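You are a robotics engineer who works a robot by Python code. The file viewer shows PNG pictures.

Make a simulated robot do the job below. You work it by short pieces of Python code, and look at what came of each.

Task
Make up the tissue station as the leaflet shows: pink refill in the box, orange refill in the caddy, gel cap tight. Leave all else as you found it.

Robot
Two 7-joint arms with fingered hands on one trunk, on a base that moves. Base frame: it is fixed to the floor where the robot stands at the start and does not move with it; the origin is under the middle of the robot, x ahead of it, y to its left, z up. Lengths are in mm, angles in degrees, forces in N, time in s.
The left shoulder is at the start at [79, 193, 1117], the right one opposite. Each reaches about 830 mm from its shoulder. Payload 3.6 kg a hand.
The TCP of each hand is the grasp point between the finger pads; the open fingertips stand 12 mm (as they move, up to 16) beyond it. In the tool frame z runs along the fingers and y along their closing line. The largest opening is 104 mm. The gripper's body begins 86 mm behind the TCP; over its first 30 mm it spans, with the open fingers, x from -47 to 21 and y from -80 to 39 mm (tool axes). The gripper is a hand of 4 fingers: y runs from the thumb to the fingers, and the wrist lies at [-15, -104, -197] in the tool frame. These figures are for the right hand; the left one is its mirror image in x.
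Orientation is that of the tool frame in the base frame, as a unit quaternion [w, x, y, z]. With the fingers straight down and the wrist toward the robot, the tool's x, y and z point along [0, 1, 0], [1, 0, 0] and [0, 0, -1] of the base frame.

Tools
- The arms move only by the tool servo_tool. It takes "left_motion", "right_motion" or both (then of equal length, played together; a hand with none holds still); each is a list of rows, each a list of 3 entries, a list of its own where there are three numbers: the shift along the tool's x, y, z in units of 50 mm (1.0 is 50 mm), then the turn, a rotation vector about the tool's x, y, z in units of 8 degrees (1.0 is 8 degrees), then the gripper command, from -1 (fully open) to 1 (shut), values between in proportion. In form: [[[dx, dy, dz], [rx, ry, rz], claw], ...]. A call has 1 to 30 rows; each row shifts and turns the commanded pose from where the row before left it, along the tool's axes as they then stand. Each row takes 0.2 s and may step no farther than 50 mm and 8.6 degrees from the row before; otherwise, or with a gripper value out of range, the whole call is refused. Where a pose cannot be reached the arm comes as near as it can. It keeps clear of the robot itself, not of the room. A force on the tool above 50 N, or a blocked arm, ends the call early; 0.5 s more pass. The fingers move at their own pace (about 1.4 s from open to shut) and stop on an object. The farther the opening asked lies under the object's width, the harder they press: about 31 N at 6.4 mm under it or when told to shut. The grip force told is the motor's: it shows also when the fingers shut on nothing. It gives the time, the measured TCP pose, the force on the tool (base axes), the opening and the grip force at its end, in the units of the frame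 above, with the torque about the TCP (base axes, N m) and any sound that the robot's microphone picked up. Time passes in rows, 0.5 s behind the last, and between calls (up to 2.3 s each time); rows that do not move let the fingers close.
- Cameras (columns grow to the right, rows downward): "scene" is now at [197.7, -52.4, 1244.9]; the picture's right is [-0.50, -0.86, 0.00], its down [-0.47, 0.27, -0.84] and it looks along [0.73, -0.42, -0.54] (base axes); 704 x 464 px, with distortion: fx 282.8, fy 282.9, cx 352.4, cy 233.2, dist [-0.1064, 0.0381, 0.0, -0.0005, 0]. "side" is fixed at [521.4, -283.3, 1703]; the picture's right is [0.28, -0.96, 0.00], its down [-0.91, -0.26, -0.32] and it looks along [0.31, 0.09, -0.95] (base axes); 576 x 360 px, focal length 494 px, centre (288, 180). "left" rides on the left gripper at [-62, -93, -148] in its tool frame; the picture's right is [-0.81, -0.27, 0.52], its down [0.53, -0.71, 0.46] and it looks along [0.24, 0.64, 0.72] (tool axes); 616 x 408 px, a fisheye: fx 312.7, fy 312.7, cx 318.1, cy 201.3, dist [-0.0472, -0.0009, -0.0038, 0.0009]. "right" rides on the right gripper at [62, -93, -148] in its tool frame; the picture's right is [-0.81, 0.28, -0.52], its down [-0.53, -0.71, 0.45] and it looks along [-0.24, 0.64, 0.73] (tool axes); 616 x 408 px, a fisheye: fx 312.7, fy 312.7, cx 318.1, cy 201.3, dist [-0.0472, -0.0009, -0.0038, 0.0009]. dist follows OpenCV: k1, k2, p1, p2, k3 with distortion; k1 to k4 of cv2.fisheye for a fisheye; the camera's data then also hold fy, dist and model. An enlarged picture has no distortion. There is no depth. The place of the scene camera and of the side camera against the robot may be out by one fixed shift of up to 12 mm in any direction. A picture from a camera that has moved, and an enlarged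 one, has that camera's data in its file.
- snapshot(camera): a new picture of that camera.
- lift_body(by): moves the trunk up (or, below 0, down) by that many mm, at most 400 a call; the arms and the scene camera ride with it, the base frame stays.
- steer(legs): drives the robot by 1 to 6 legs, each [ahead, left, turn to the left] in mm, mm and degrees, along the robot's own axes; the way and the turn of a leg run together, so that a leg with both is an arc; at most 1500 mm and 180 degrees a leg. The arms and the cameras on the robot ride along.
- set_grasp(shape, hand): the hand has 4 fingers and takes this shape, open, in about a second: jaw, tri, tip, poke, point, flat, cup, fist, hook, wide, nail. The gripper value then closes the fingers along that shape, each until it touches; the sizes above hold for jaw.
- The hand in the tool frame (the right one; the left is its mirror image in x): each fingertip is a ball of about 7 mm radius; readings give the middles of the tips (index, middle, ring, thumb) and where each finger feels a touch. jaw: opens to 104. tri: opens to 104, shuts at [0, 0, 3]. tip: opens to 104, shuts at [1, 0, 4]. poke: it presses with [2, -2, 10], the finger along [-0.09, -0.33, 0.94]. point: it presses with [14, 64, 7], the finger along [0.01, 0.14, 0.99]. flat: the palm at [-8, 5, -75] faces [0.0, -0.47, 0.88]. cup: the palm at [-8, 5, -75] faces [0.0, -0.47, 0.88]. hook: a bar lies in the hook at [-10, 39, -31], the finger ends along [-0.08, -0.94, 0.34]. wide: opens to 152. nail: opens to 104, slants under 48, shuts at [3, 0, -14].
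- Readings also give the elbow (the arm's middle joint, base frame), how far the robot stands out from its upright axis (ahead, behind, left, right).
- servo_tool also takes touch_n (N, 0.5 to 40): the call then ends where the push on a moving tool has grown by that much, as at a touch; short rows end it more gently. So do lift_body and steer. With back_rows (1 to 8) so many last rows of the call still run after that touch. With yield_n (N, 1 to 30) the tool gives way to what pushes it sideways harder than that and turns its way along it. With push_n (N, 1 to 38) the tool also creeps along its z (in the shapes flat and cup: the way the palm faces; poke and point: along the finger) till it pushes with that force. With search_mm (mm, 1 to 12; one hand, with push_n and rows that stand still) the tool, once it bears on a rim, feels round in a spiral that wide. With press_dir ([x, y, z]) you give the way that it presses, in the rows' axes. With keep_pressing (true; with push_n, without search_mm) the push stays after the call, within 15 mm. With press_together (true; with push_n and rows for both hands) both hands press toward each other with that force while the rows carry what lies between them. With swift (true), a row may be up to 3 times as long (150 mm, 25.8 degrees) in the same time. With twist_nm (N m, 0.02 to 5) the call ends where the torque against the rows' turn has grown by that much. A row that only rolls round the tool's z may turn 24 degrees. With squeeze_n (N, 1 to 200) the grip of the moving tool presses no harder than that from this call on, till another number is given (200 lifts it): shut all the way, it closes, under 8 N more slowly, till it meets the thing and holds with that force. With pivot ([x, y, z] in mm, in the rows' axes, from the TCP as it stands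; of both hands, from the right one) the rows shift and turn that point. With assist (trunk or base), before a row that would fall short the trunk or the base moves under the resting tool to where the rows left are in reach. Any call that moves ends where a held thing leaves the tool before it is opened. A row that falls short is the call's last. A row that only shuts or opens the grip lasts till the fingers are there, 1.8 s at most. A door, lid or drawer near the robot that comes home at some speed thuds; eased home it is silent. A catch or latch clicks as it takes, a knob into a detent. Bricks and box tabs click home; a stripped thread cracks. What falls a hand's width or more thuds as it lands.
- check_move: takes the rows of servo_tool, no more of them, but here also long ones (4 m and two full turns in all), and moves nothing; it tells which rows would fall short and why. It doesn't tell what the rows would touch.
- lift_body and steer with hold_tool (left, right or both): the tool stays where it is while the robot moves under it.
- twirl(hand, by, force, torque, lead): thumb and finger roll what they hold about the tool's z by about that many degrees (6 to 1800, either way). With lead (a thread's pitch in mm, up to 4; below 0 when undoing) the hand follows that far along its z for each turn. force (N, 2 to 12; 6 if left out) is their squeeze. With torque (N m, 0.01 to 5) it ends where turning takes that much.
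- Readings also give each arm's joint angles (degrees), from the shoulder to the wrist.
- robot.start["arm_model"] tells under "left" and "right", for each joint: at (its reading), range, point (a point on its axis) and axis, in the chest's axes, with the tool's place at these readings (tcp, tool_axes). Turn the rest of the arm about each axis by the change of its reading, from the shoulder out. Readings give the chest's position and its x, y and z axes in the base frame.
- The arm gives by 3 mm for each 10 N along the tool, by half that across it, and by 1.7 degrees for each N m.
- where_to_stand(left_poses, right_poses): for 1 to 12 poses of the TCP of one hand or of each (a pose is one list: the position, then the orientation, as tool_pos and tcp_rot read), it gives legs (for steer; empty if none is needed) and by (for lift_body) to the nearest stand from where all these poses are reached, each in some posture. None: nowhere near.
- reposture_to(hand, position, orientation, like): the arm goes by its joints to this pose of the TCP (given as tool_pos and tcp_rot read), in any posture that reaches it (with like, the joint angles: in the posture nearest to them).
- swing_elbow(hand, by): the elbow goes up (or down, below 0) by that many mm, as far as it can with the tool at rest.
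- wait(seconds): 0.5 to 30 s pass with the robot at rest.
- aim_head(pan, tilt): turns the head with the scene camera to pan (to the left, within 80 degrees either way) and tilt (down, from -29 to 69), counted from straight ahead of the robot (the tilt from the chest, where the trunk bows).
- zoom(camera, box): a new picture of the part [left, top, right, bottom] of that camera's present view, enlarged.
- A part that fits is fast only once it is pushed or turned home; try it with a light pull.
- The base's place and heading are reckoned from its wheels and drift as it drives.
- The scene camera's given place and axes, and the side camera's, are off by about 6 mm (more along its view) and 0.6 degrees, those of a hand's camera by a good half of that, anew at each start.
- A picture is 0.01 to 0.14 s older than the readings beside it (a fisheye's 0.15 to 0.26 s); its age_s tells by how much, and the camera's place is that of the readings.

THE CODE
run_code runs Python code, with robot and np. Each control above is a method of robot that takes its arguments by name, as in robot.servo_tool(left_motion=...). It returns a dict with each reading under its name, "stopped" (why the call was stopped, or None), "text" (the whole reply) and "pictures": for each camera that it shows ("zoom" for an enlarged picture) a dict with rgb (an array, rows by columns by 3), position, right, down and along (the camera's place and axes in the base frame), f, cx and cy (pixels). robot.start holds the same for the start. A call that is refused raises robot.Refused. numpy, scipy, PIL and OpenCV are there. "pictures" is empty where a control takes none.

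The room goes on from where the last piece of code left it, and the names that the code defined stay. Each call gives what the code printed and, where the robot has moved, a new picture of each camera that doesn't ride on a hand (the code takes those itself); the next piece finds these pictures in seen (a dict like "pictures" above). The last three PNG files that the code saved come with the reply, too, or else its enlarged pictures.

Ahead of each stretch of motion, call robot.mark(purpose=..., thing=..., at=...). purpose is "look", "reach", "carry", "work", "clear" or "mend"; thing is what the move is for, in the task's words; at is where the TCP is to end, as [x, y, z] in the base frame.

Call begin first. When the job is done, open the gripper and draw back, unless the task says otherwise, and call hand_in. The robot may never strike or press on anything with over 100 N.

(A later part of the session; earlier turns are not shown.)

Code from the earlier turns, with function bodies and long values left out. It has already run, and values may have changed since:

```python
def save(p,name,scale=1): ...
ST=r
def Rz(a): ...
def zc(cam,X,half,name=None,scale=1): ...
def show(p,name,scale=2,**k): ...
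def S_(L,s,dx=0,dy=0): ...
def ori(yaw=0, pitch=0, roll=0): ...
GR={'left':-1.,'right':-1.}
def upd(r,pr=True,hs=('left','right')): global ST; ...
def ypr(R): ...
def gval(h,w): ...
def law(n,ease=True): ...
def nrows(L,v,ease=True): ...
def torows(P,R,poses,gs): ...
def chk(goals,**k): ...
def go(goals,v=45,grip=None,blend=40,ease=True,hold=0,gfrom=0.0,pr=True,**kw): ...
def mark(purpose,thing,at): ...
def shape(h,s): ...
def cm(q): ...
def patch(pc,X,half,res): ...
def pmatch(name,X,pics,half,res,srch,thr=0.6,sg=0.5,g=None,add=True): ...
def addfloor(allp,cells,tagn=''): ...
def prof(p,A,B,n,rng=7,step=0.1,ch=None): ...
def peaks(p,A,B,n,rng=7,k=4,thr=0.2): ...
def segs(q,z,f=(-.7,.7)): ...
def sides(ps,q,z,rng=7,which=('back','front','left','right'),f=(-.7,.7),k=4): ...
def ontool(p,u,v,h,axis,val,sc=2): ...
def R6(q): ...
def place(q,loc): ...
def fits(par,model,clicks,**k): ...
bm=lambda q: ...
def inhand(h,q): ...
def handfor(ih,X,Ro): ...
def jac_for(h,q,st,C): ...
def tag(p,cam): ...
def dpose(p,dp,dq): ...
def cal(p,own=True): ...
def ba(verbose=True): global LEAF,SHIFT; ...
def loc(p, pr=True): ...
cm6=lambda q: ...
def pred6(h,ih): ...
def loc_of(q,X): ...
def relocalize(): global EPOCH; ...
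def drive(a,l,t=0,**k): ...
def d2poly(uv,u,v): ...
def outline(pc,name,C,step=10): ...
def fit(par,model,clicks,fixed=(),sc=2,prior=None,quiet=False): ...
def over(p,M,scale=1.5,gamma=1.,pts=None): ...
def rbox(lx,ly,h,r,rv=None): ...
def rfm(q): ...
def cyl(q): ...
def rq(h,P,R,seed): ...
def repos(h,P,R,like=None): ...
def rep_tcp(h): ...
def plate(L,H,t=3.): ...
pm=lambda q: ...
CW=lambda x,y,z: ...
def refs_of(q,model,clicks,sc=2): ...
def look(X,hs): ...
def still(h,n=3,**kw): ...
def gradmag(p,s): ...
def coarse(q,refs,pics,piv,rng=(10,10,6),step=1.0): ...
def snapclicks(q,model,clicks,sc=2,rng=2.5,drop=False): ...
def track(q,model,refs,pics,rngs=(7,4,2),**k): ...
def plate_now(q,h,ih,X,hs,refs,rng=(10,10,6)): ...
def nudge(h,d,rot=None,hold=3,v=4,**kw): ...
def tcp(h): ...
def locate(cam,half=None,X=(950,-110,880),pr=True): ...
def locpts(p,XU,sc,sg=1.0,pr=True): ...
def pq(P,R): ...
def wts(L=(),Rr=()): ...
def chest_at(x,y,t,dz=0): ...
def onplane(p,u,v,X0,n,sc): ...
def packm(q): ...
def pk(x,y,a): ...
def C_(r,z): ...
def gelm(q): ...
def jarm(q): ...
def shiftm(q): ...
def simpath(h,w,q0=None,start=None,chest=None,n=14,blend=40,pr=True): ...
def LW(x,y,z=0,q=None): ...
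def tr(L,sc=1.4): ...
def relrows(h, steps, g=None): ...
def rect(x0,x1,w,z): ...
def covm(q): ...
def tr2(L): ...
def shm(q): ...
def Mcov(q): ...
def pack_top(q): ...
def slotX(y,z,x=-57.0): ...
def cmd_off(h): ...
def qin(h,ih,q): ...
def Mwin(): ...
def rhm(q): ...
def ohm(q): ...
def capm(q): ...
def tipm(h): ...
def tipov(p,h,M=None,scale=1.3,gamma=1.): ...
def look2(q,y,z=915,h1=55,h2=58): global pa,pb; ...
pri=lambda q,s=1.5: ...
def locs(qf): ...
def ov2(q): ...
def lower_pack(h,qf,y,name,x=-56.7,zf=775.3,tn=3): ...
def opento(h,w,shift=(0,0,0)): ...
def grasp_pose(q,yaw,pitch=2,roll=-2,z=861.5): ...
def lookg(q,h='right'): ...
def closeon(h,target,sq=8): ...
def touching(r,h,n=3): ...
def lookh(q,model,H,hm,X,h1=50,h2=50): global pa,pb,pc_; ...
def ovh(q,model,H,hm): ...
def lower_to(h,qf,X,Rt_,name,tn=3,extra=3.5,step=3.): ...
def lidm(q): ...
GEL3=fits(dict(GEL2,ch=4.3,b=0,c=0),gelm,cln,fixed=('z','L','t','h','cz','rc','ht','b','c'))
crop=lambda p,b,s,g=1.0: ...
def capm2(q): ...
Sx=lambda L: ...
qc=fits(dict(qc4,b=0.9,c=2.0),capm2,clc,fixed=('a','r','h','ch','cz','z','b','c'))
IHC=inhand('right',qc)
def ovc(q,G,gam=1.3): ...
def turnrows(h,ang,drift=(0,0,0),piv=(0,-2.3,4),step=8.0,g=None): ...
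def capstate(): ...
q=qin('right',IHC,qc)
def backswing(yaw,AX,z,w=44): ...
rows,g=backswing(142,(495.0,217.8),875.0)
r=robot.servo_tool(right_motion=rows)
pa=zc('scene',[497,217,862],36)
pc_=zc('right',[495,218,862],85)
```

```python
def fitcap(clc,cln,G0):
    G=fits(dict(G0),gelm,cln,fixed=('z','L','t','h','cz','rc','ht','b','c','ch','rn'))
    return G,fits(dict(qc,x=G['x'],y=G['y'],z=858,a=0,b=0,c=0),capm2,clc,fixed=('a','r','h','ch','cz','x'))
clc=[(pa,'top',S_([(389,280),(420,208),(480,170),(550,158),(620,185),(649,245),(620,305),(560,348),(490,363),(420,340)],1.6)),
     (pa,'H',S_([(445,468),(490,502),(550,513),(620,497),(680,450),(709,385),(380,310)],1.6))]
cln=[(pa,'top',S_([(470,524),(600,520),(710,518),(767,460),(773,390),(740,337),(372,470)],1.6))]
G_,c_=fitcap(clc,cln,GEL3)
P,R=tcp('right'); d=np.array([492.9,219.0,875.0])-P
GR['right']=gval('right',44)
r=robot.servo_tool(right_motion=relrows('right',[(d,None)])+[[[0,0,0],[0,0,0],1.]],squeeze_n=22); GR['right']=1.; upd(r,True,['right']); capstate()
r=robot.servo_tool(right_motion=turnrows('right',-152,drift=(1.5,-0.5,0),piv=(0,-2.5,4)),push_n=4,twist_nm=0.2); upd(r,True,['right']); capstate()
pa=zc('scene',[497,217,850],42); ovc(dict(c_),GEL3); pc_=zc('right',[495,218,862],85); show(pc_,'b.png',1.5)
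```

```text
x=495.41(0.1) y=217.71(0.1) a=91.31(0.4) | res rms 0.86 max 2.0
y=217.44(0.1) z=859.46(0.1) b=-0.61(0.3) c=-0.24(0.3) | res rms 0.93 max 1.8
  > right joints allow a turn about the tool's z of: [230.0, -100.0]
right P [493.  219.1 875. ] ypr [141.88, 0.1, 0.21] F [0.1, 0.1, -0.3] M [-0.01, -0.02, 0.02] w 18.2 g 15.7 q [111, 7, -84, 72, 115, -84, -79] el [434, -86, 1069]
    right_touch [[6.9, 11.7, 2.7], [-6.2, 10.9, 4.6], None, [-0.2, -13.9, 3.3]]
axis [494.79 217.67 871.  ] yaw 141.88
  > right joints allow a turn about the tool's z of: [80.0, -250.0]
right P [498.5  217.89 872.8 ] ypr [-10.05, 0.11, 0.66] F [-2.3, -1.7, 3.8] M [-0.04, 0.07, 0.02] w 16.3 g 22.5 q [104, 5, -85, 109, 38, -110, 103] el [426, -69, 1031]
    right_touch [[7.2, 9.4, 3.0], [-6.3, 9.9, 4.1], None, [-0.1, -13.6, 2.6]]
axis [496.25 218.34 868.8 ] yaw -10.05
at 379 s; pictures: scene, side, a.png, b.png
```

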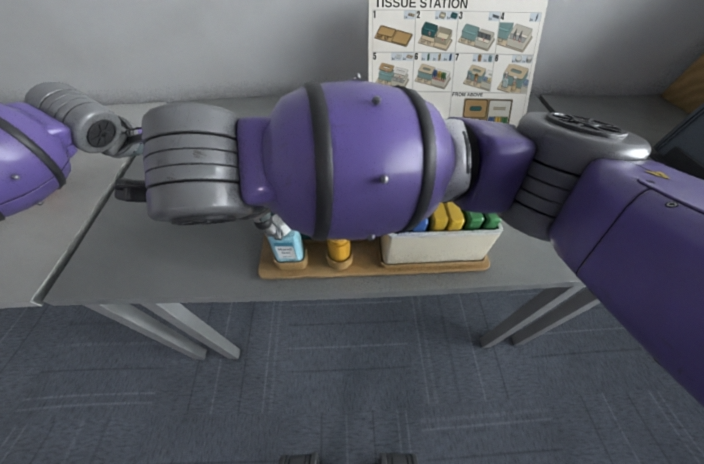

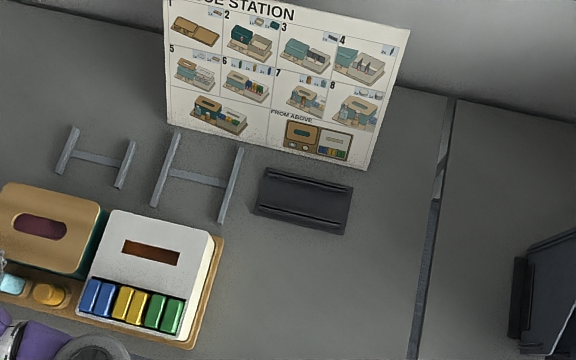

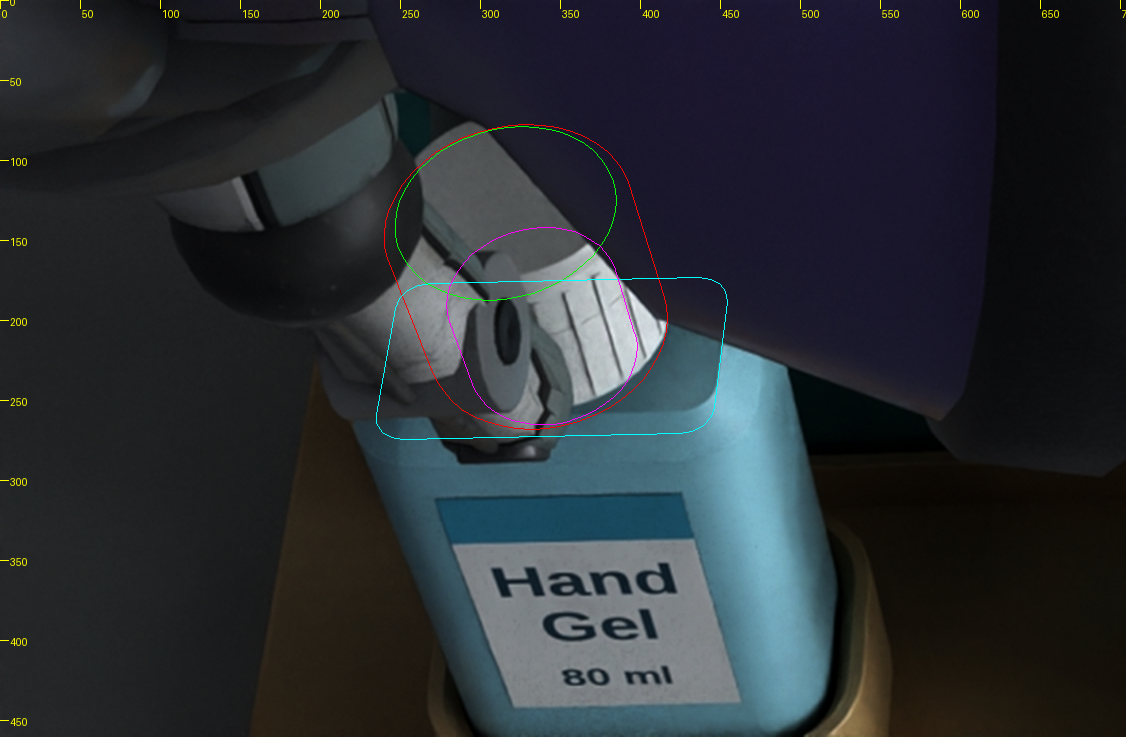

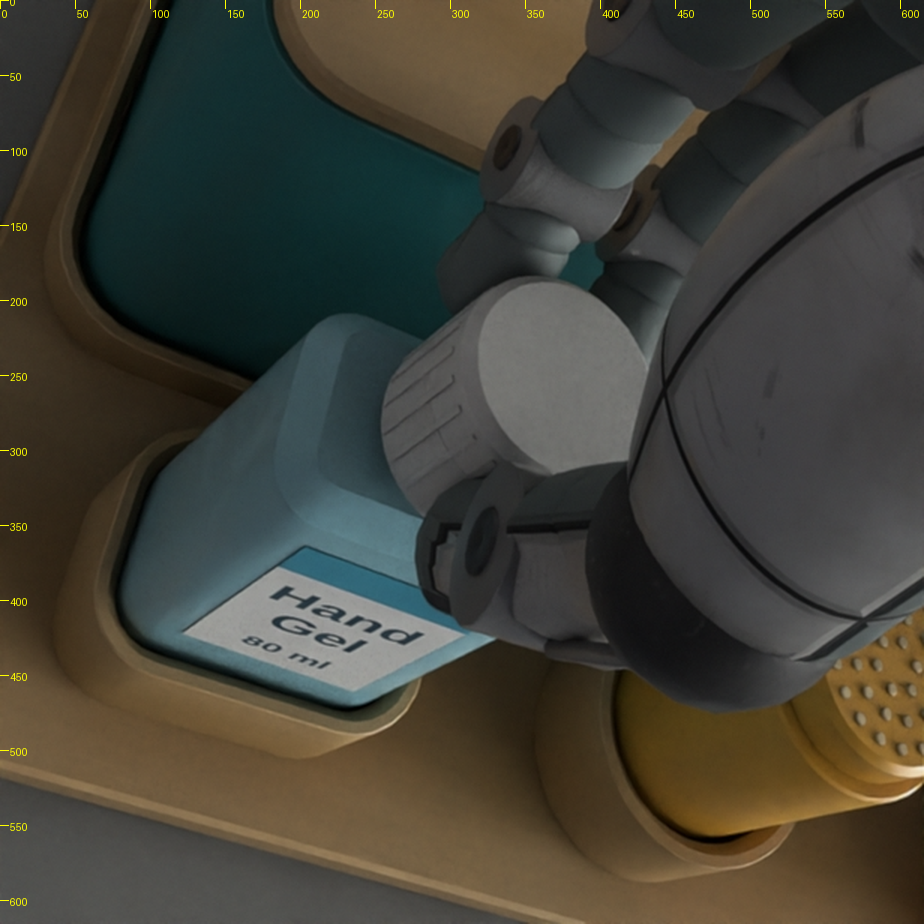

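```python
rows,g=backswing(142,(494.6,217.8),874.0)
mark('work','gel cap',[494.6,217.8,874])
r=robot.servo_tool(right_motion=rows); GR['right']=g; upd(r,True,['right']); capstate()
pa1=pa; pa=zc('scene',[497,217,862],36); ovc(c_,G_,1.1); pc_=zc('right',[495,218,862],85); show(pc_,'b.png',1.5)
```

```text
cmd off [ 0.54 -0.96 -2.5 ]
  > right joints allow a turn about the tool's z of: [230.0, -100.0]
right P [494.1 218.8 874.2] ypr [142.14, 0.1, -0.05] F [0.0, -0.3, -0.2] M [0.01, -0.01, 0.0] w 44.1 g 0.1 q [109, 7, -82, 72, 113, -85, -79] el [431, -82, 1062]
axis [495.91 217.39 870.2 ] yaw 142.14
at 382 s; pictures: scene, side, a.png, b.png
```

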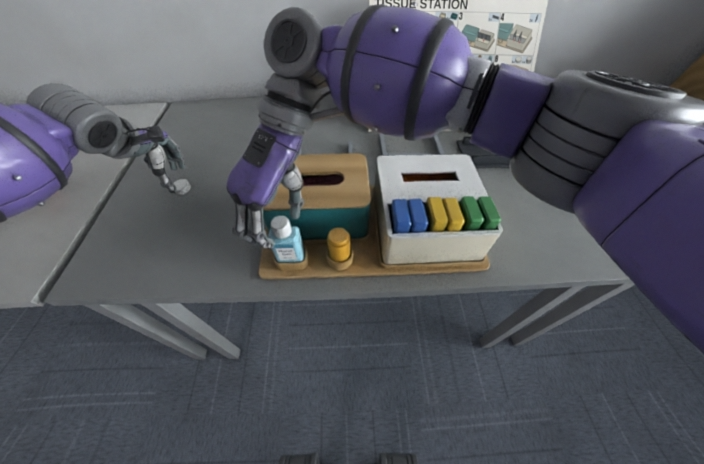

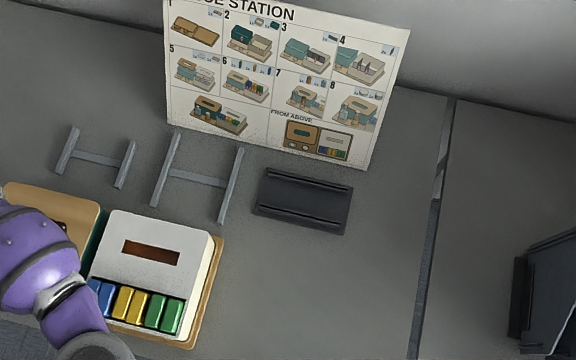

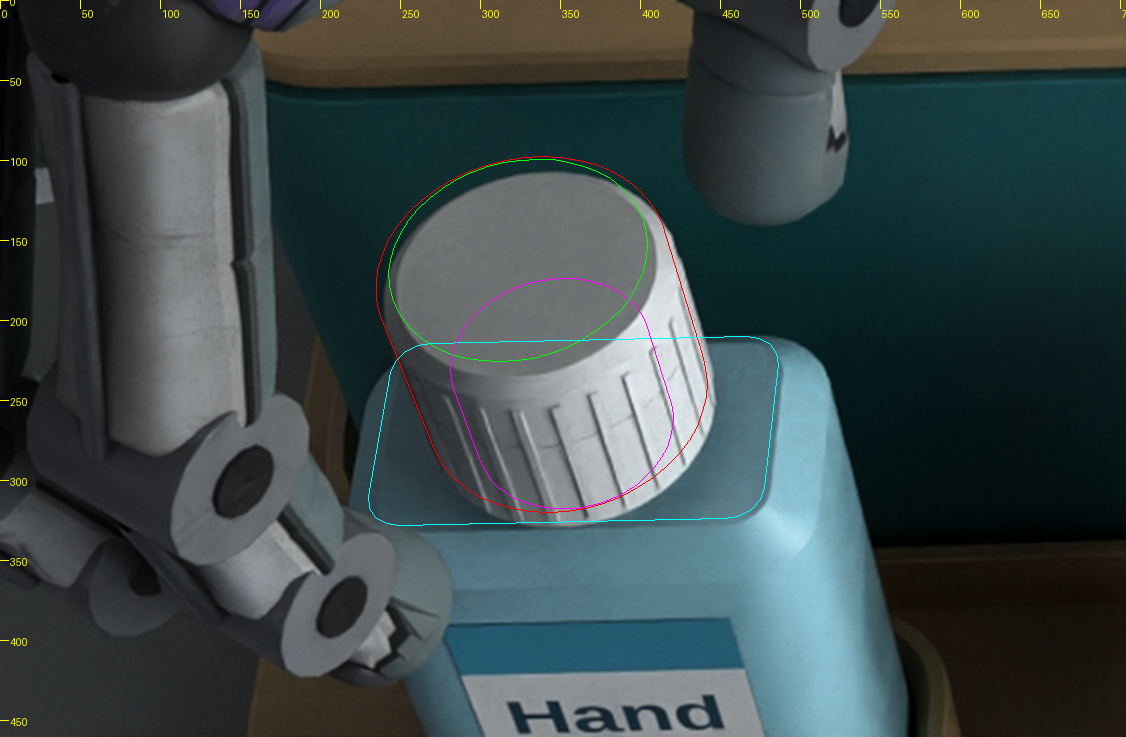

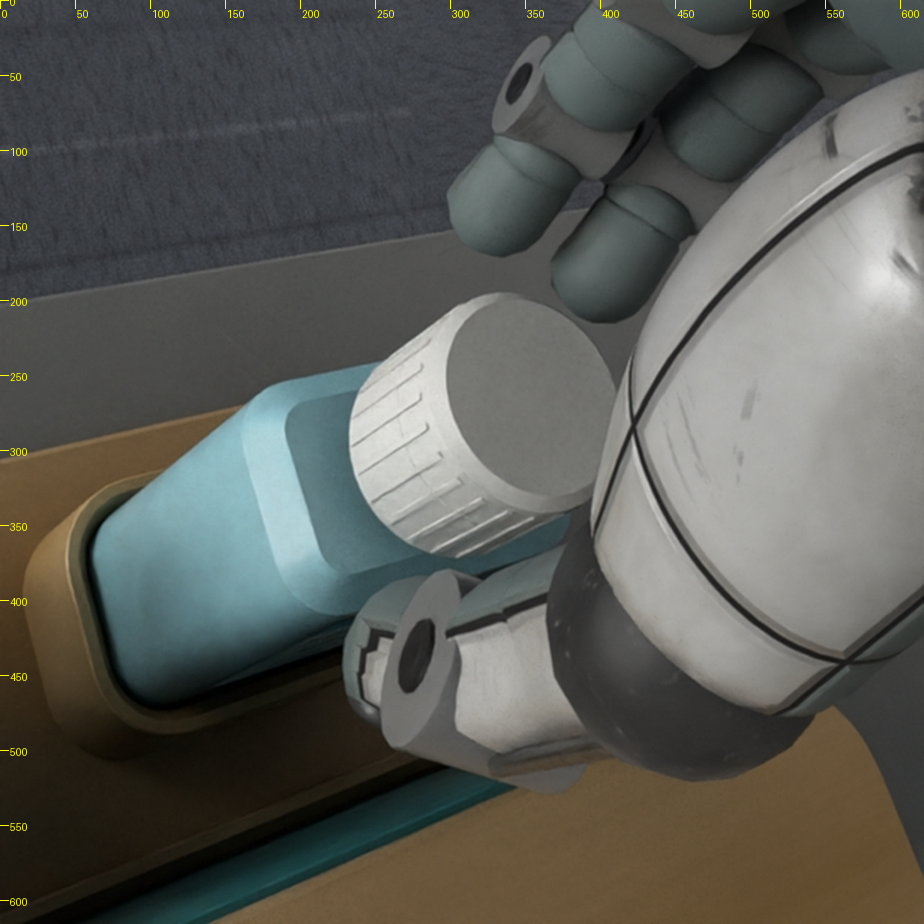

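```python
P,R=tcp('right'); d=np.array([493.2,218.6,873.5])-P
r=robot.servo_tool(right_motion=relrows('right',[(d,None)])+[[[0,0,0],[0,0,0],1.]],squeeze_n=22); GR['right']=1.; upd(r,True,['right']); capstate()
r=robot.servo_tool(right_motion=turnrows('right',-152,drift=(0.8,-0.8,0),piv=(0,-1.8,4)),push_n=4,twist_nm=0.2); upd(r,True,['right']); capstate()
pa=zc('scene',[497,217,850],42); ovc(dict(c_),GEL3); pc_=zc('right',[495,218,862],85); show(pc_,'b.png',1.5)
```

```text
> right joints allow a turn about the tool's z of: [230.0, -100.0]
right P [492.9 217.2 872.7] ypr [141.88, -0.21, 0.1] F [0.2, 0.7, 0.1] M [0.02, 0.02, 0.01] w 18.3 g 17.6 q [109, 7, -82, 72, 113, -85, -79] el [431, -82, 1062]
    right_touch [[6.9, 10.9, 3.9], [-7.1, 11.2, 3.1], None, [0.5, -14.0, 1.5]]
axis [494.71 215.77 868.71] yaw 141.88
  > right joints allow a turn about the tool's z of: [80.0, -250.0]
right P [497.5  216.29 871.6 ] ypr [-9.89, -0.03, 0.32] F [-0.6, 0.4, 3.4] M [-0.05, 0.01, 0.0] w 17.2 g 22.1 q [101, 4, -83, 109, 35, -111, 100] el [419, -67, 1019]
    right_touch [[6.5, 10.5, 2.9], [-5.1, 11.3, 5.7], None, [1.0, -14.8, 1.9]]
axis [495.23 216.71 867.6 ] yaw -9.89
at 388 s; pictures: scene, side, a.png, b.png
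```

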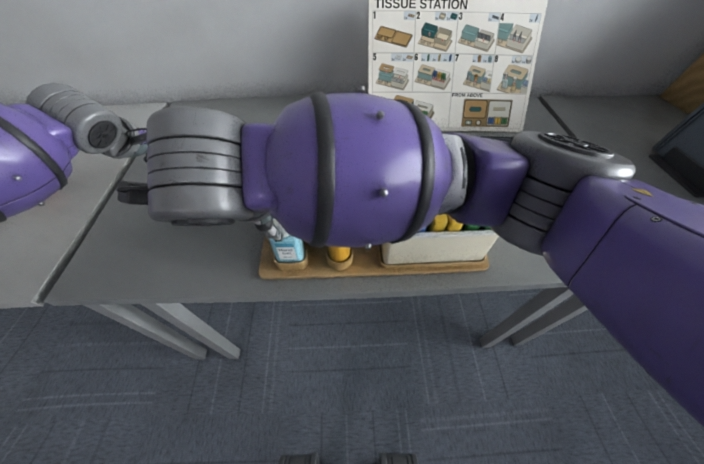

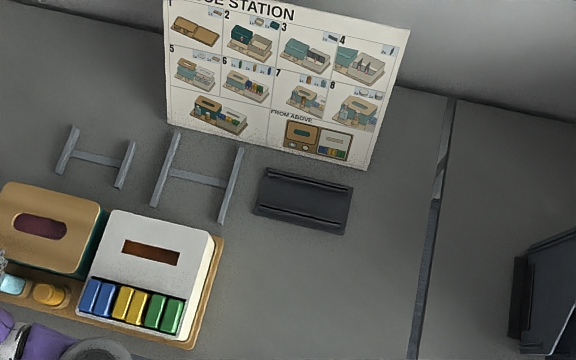

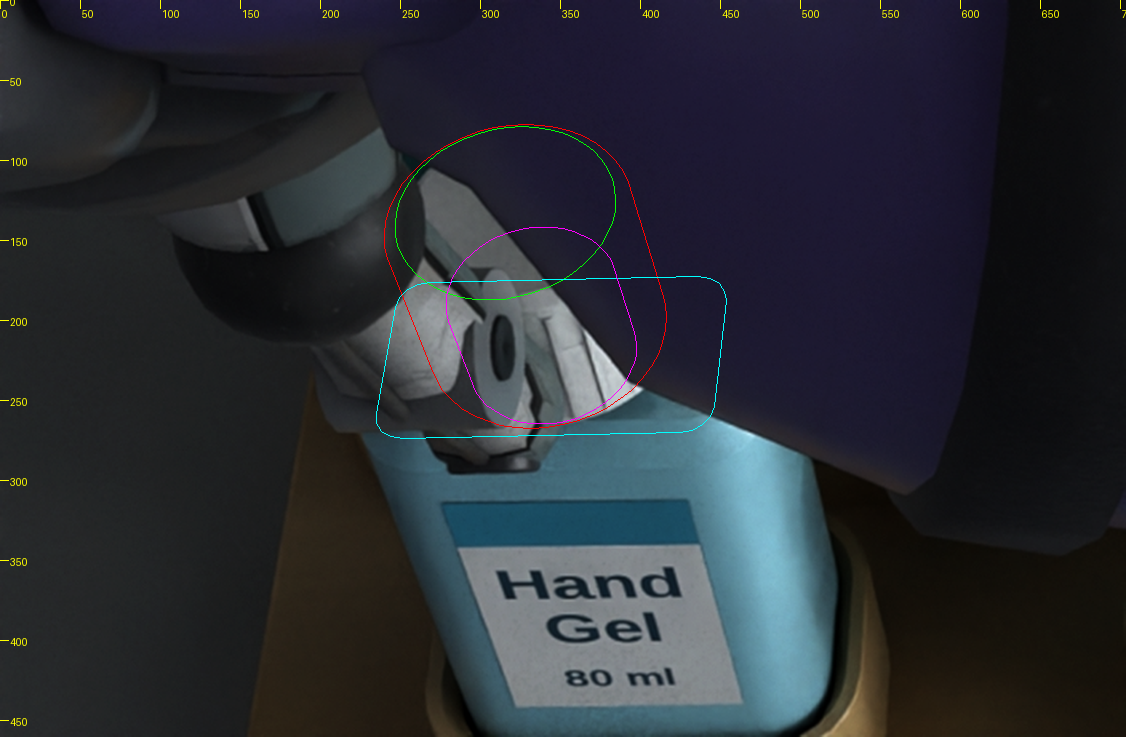

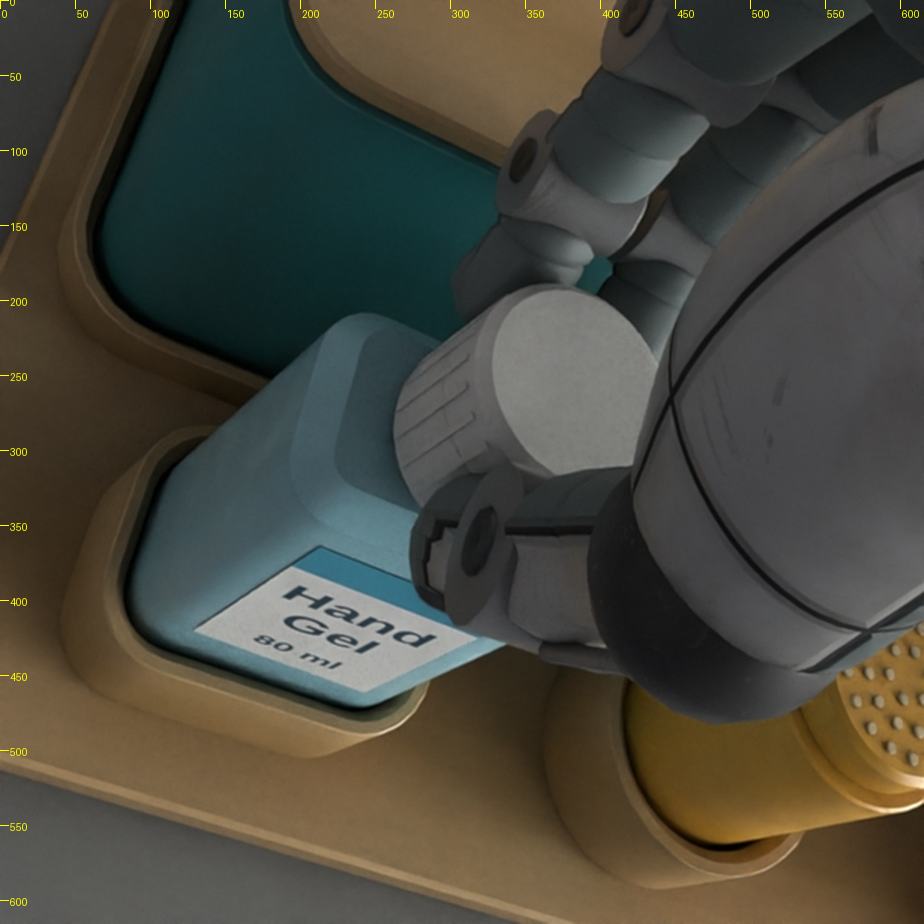

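```python
rows,g=backswing(142,(493.6,218.2),872.5)
mark('work','gel cap',[493.6,218.2,872.5])
r=robot.servo_tool(right_motion=rows); GR['right']=g; upd(r,True,['right']); capstate()
pa=zc('scene',[497,217,862],36); ovc(dict(c_,z=856.5),G_,1.1); pc_=zc('right',[495,218,862],85); show(pc_,'b.png',1.5)
```

```text
cmd off [ 0.07 -1.16 -2.54]
  > right joints allow a turn about the tool's z of: [230.0, -100.0]
right P [493.1 219.1 873.3] ypr [142.14, 0.61, 0.21] F [0.9, -0.9, 0.5] M [0.02, 0.0, 0.03] w 44.6 g 0.0 q [109, 7, -80, 71, 112, -86, -79] el [430, -83, 1057]
axis [494.87 217.7  869.28] yaw 142.14
at 392 s; pictures: scene, side, a.png, b.png
```

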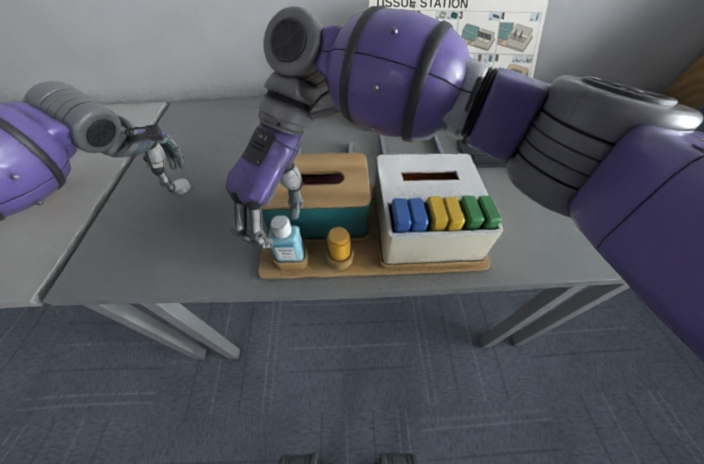

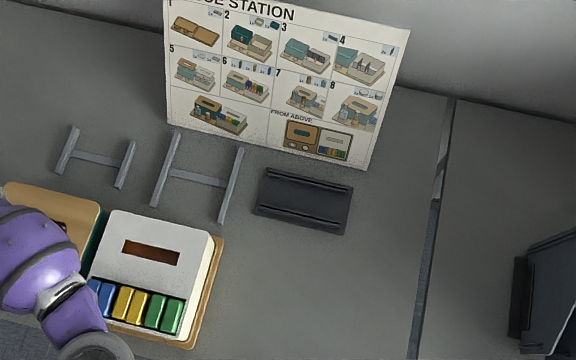

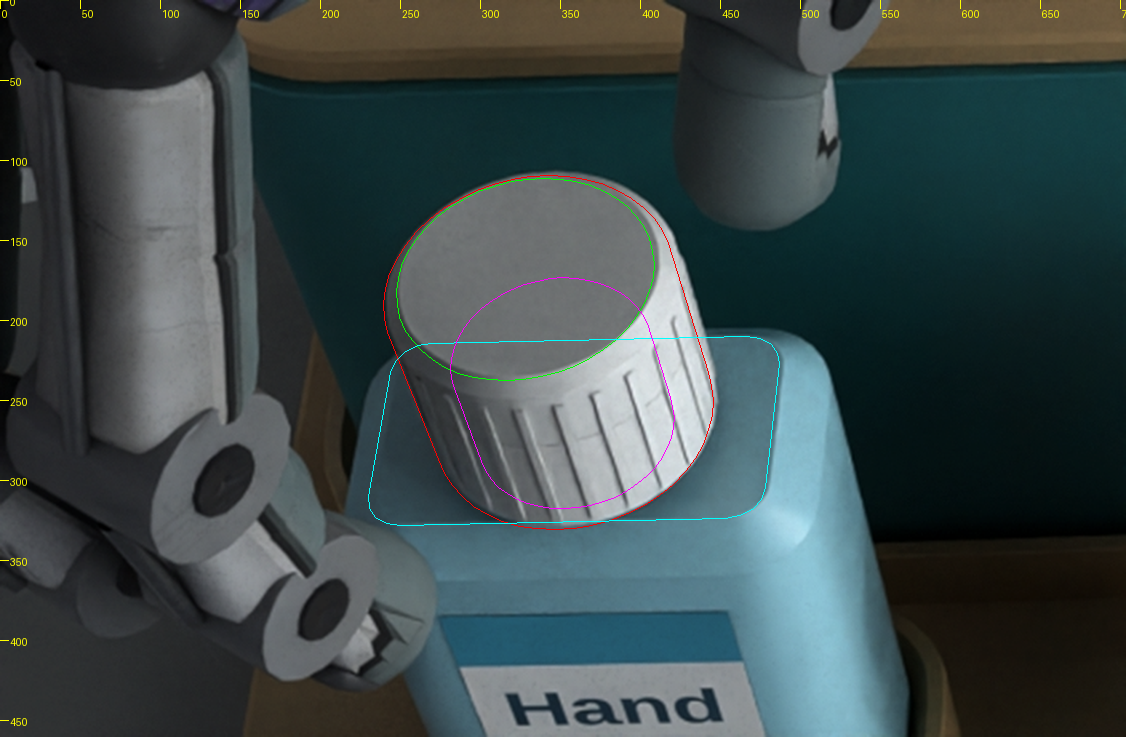

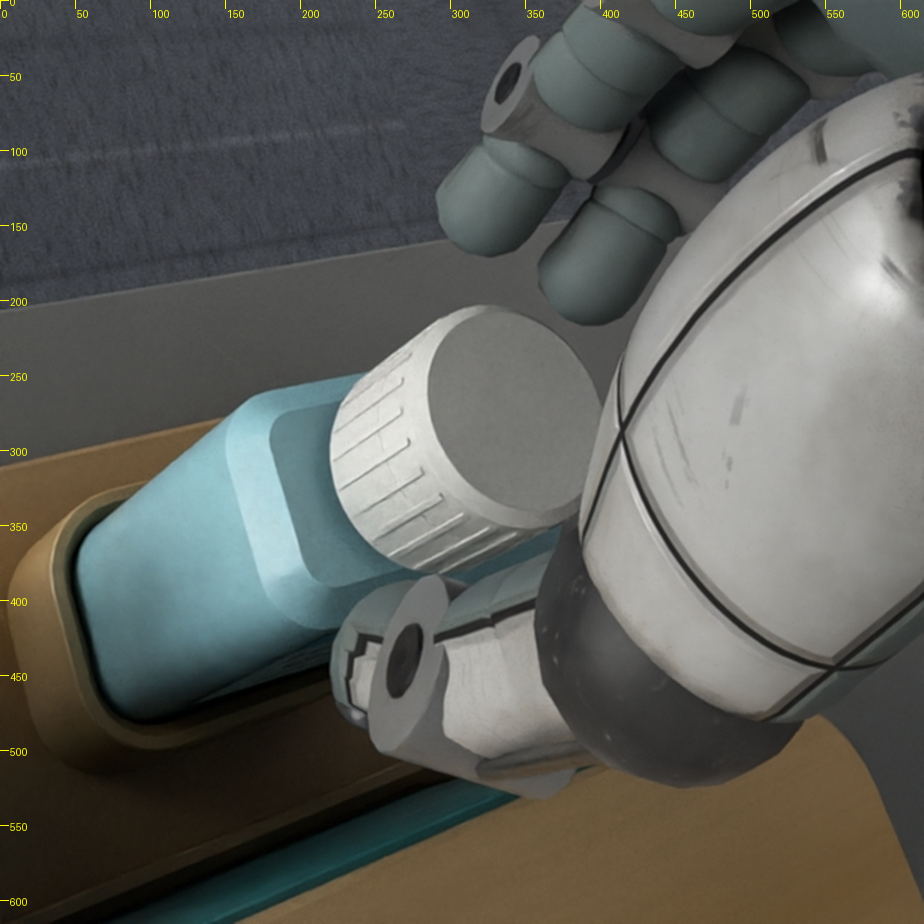

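```python
r=robot.servo_tool(right_motion=[[[0,0,0],[0,0,0],1.]],squeeze_n=22); GR['right']=1.; upd(r,True,['right']); capstate()
r=robot.servo_tool(right_motion=turnrows('right',-152,drift=(0.4,-1.6,0),piv=(0,-1.8,4)),push_n=4,twist_nm=0.2); upd(r,True,['right']); capstate()
pa=zc('scene',[497,217,850],42); ovc(dict(c_,z=855.5),GEL3); pc_=zc('right',[495,218,862],85); show(pc_,'b.png',1.5)
```

```text
> right joints allow a turn about the tool's z of: [230.0, -100.0]
right P [492.4 219.2 872.9] ypr [142.03, 0.2, 0.41] F [1.8, 0.3, 0.5] M [-0.01, 0.0, 0.01] w 17.5 g 13.9 q [109, 7, -80, 71, 112, -86, -79] el [430, -83, 1057]
    right_mean force [-0.1, -0.21, 0.24]
    right_touch [[7.3, 10.2, 4.3], [-5.1, 10.9, 3.5], None, [0.4, -14.2, 3.5]]
axis [494.18 217.77 868.89] yaw 142.03
  > right joints allow a turn about the tool's z of: [80.0, -250.0]
right P [497.1 216.2 870.4] ypr [-10.05, 0.5, 0.78] F [-1.7, 0.5, 3.8] M [0.0, 0.05, 0.05] w 16.7 g 21.6 q [99, 4, -81, 109, 32, -113, 99] el [418, -69, 1004]
    right_touch [[6.1, 10.3, 3.4], [-6.8, 11.8, 3.6], None, [-1.4, -13.2, 2.6]]
axis [494.87 216.64 866.38] yaw -10.05
at 397 s; pictures: scene, side, a.png, b.png
```

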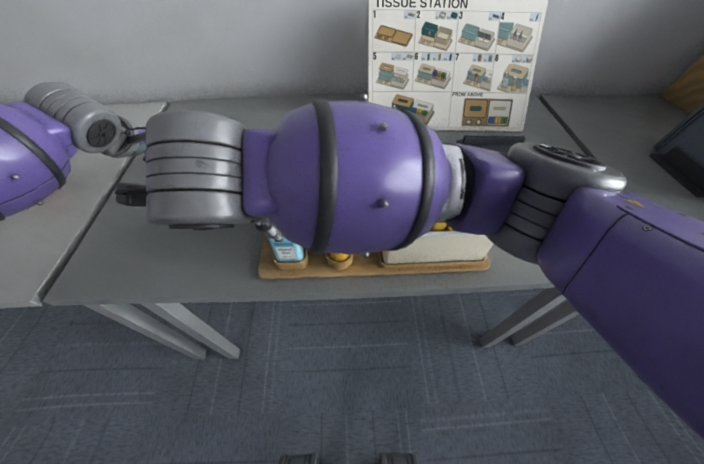

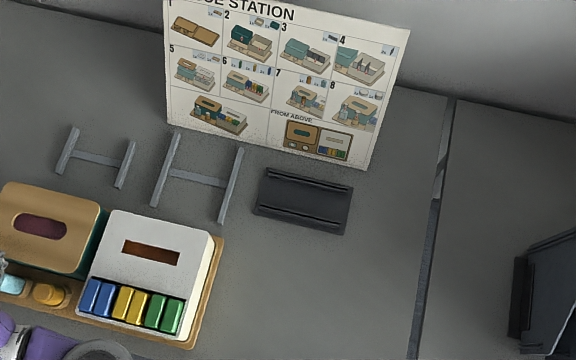

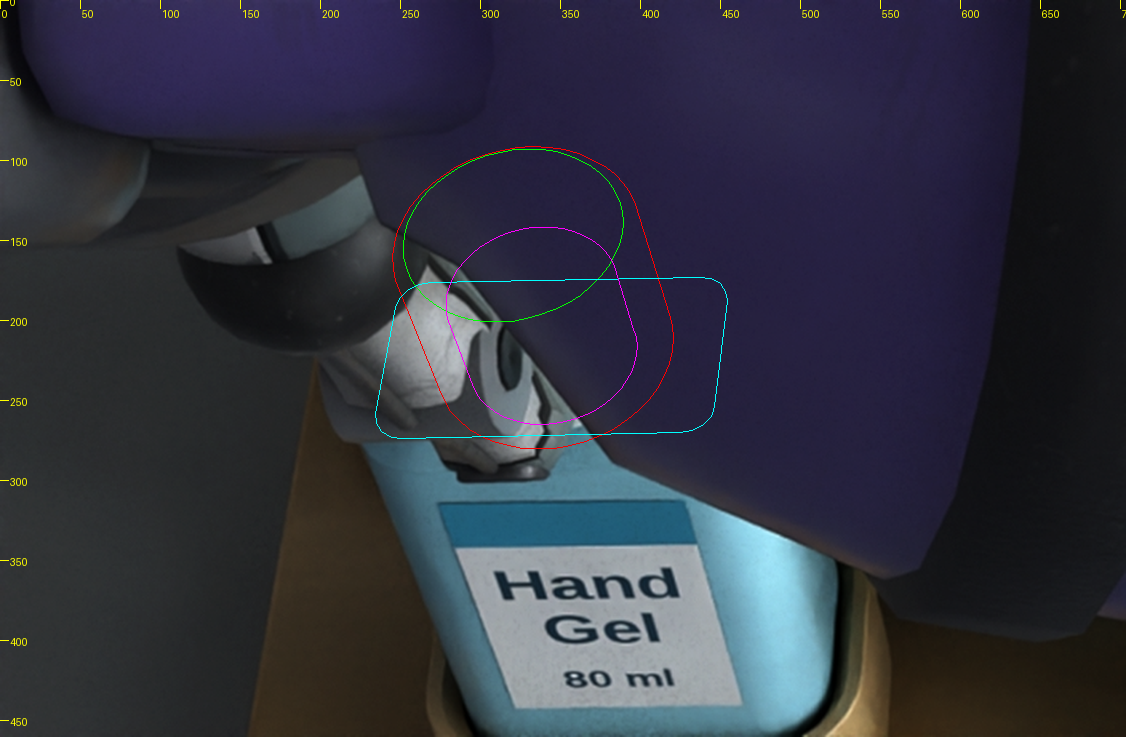

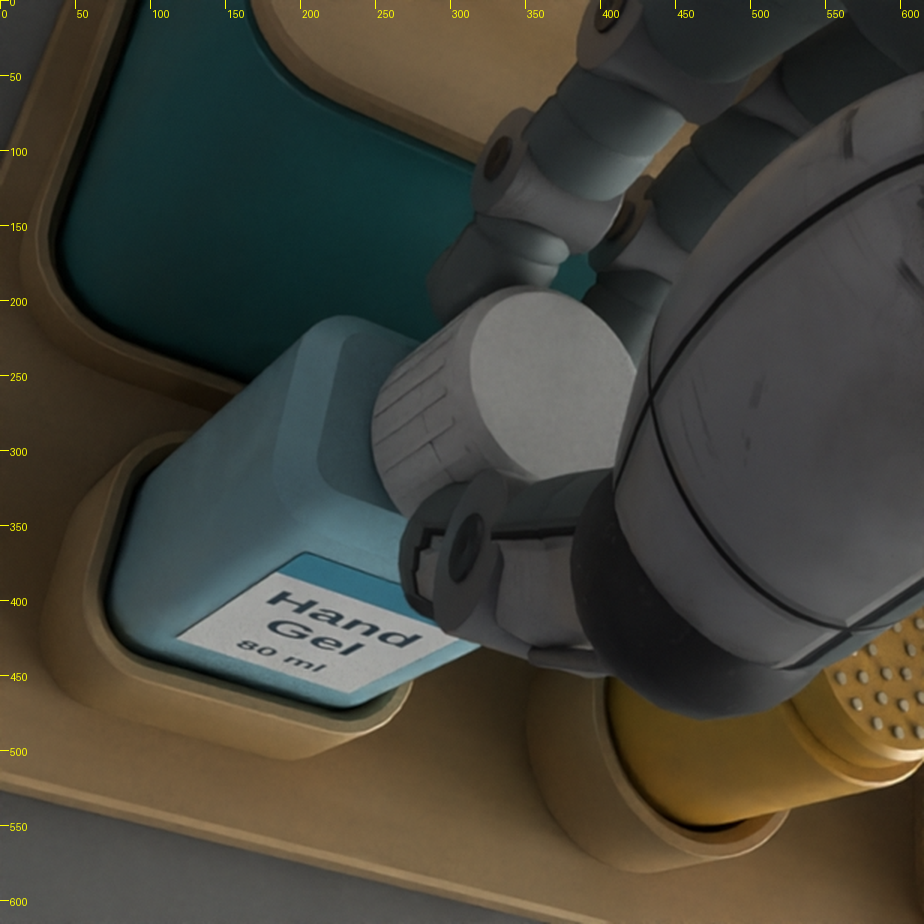

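```python
rows,g=backswing(142,(493.2,218.2),871.3)
mark('work','gel cap',[493.2,218.2,871.3])
r=robot.servo_tool(right_motion=rows); GR['right']=g; upd(r,True,['right']); capstate()
pa=zc('scene',[497,217,862],36); ovc(dict(c_,z=855.6),G_,1.1); import shutil; shutil.copy('a.png','c.png')
r=robot.servo_tool(right_motion=[[[0,0,0],[0,0,0],1.]],squeeze_n=26); GR['right']=1.; upd(r,True,['right']); capstate()
r=robot.servo_tool(right_motion=turnrows('right',-152,drift=(0.4,-1.4,0),piv=(0,-1.8,4)),push_n=4,twist_nm=0.2); upd(r,True,['right']); capstate()
pa=zc('scene',[497,217,850],42); ovc(dict(c_,z=855),GEL3); pc_=zc('right',[495,218,862],85); show(pc_,'b.png',1.5)
```

```text
cmd off [-0.22 -0.41 -2.03]
  > right joints allow a turn about the tool's z of: [230.0, -100.0]
right P [492.5 219.  870.9] ypr [142.03, 0.36, 0.21] F [0.4, -0.1, 0.0] M [-0.01, 0.03, -0.03] w 43.5 g 0.1 q [108, 7, -80, 72, 112, -86, -79] el [433, -82, 1055]
axis [494.28 217.59 866.89] yaw 142.03
  > right joints allow a turn about the tool's z of: [230.0, -100.0]
right P [492.1 218.6 871.5] ypr [141.88, -0.16, 0.46] F [0.5, -0.1, 0.6] M [0.04, 0.01, -0.03] w 17.5 g 19.2 q [108, 7, -80, 72, 111, -86, -78] el [430, -80, 1054]
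    right_mean force [-0.04, -0.39, 0.27]
    right_touch [[7.8, 9.9, 3.6], [-5.9, 11.1, 2.9], None, [0.2, -14.4, 2.5]]
axis [493.9  217.15 867.51] yaw 141.88
STOPPED: stopped in row 14 (right hand): the torque grew by the amount asked; the commanded pose is now the measured one
  > right joints allow a turn about the tool's z of: [120.0, -210.0]
  > stopped in row 14 (right hand): the torque grew by the amount asked; the commanded pose is now the measured one
right P [493.4 218.6 869.7] ypr [36.18, 0.35, 1.08] F [-1.4, 0.7, 0.1] M [0.04, 0.02, 0.24] w 15.2 g 25.7 q [103, 19, -83, 116, 43, -78, 60] el [414, -149, 1028]
    right_touch [[5.2, 9.7, 2.5], [-8.9, 10.7, 2.5], None, [-4.0, -14.3, 1.8]]
axis [491.52 217.32 865.69] yaw 36.18
at 406 s; pictures: scene, side, c.png, a.png, b.png
```

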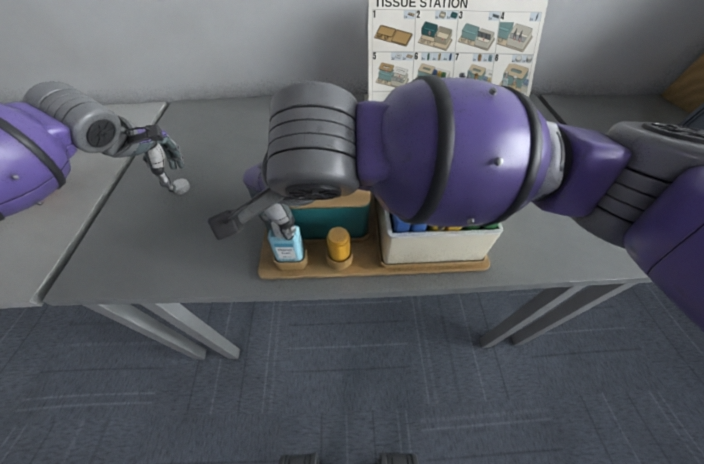

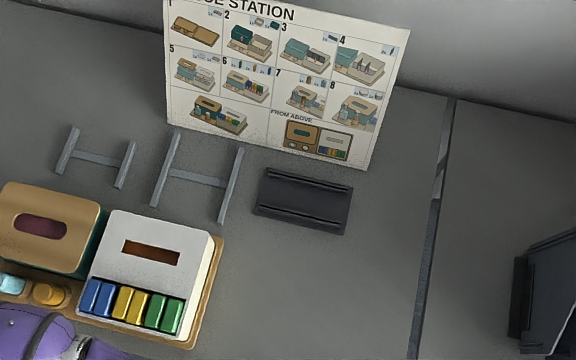

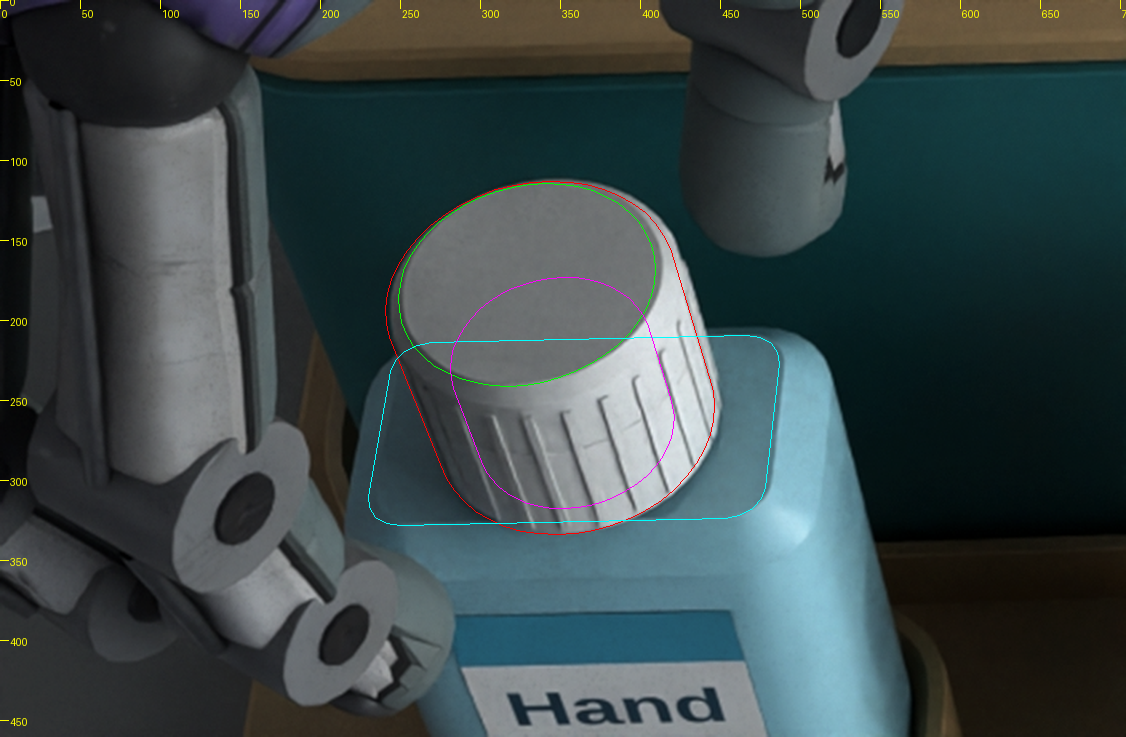

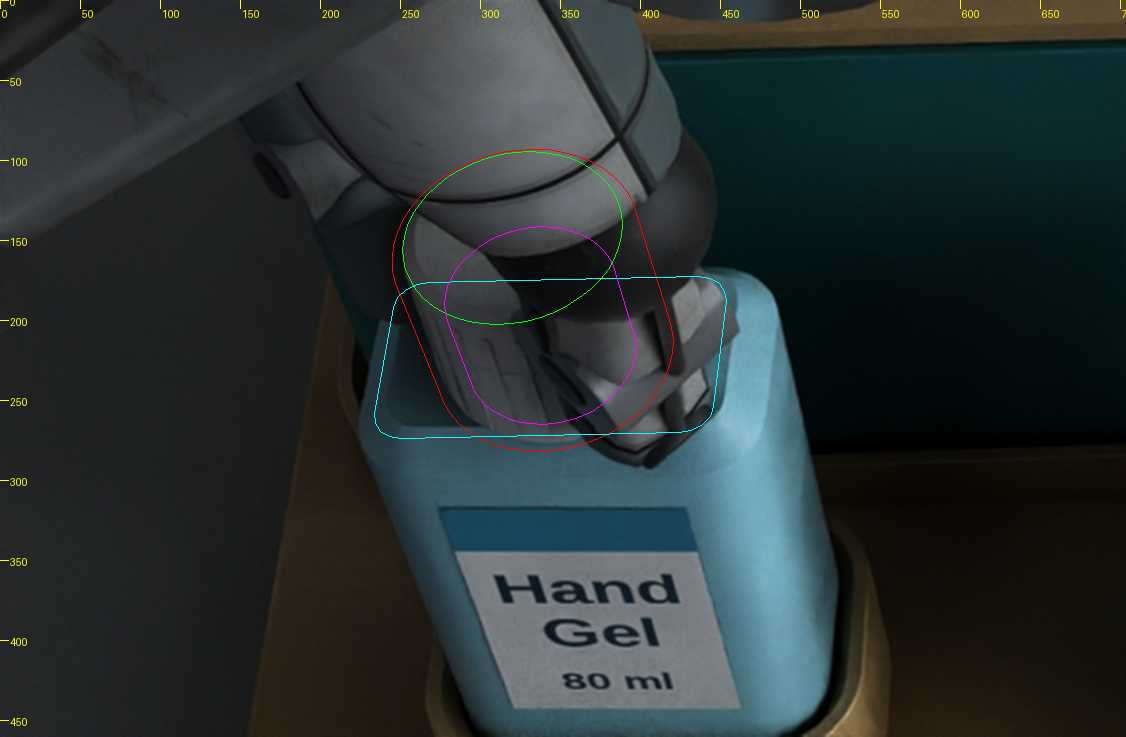

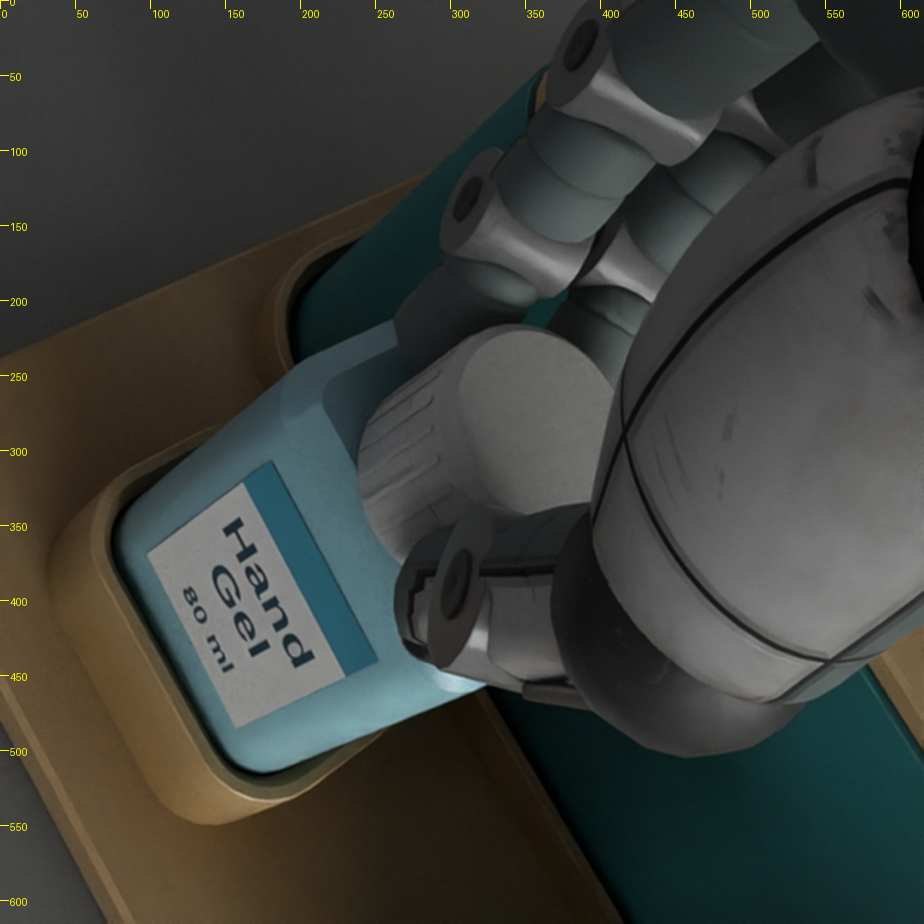

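```python
p0=zc('right',[495.5,218,864],45); s0=zc('scene',[490,219,862],22)
t0=zc('side',[470,-100,770],60)
mark('work','gel cap',tcp('right')[0])
r=robot.servo_tool(right_motion=turnrows('right',-12,piv=(-1,-1.8,4),step=2.0)+[[[0,0,0],[0,0,0],1.]]*2,push_n=4,twist_nm=0.15,squeeze_n=200); upd(r,True,['right']); capstate()
print(ST['right_fingertips'])
p1=zc('right',[495.5,218,864],45); s1=zc('scene',[490,219,862],22)
gm=lambda p,g:(255*(p['rgb']/255.)**g).astype(np.uint8)
save(np.hstack([gm(p0,.7),gm(p1,.7)]),'a.png'); save(np.vstack([gm(s0,.7),gm(s1,.7)]),'b.png')
```

```text
> right joints allow a turn about the tool's z of: [110.0, -220.0]
right P [496.1 216.2 868.8] ypr [24.01, 0.49, 0.72] F [-0.3, -5.1, 4.0] M [0.02, -0.03, 0.21] w 10.8 g 31.7 q [102, 16, -83, 116, 38, -87, 72] el [417, -135, 1021]
    right_mean force [-0.08, -6.21, 4.43]
    right_touch [[9.2, 16.4, 5.0], [-5.0, -0.5, -0.1], None, [3.6, -10.3, 1.2]]
axis [494.   215.32 864.78] yaw 24.01
[[10.0, 19.3, 5.8], [-9.8, -2.3, -4.8], [-24.8, -3.8, -66.3], [2.1, -13.8, 2.1]]
at 408 s; pictures: scene, side, a.png, b.png
```

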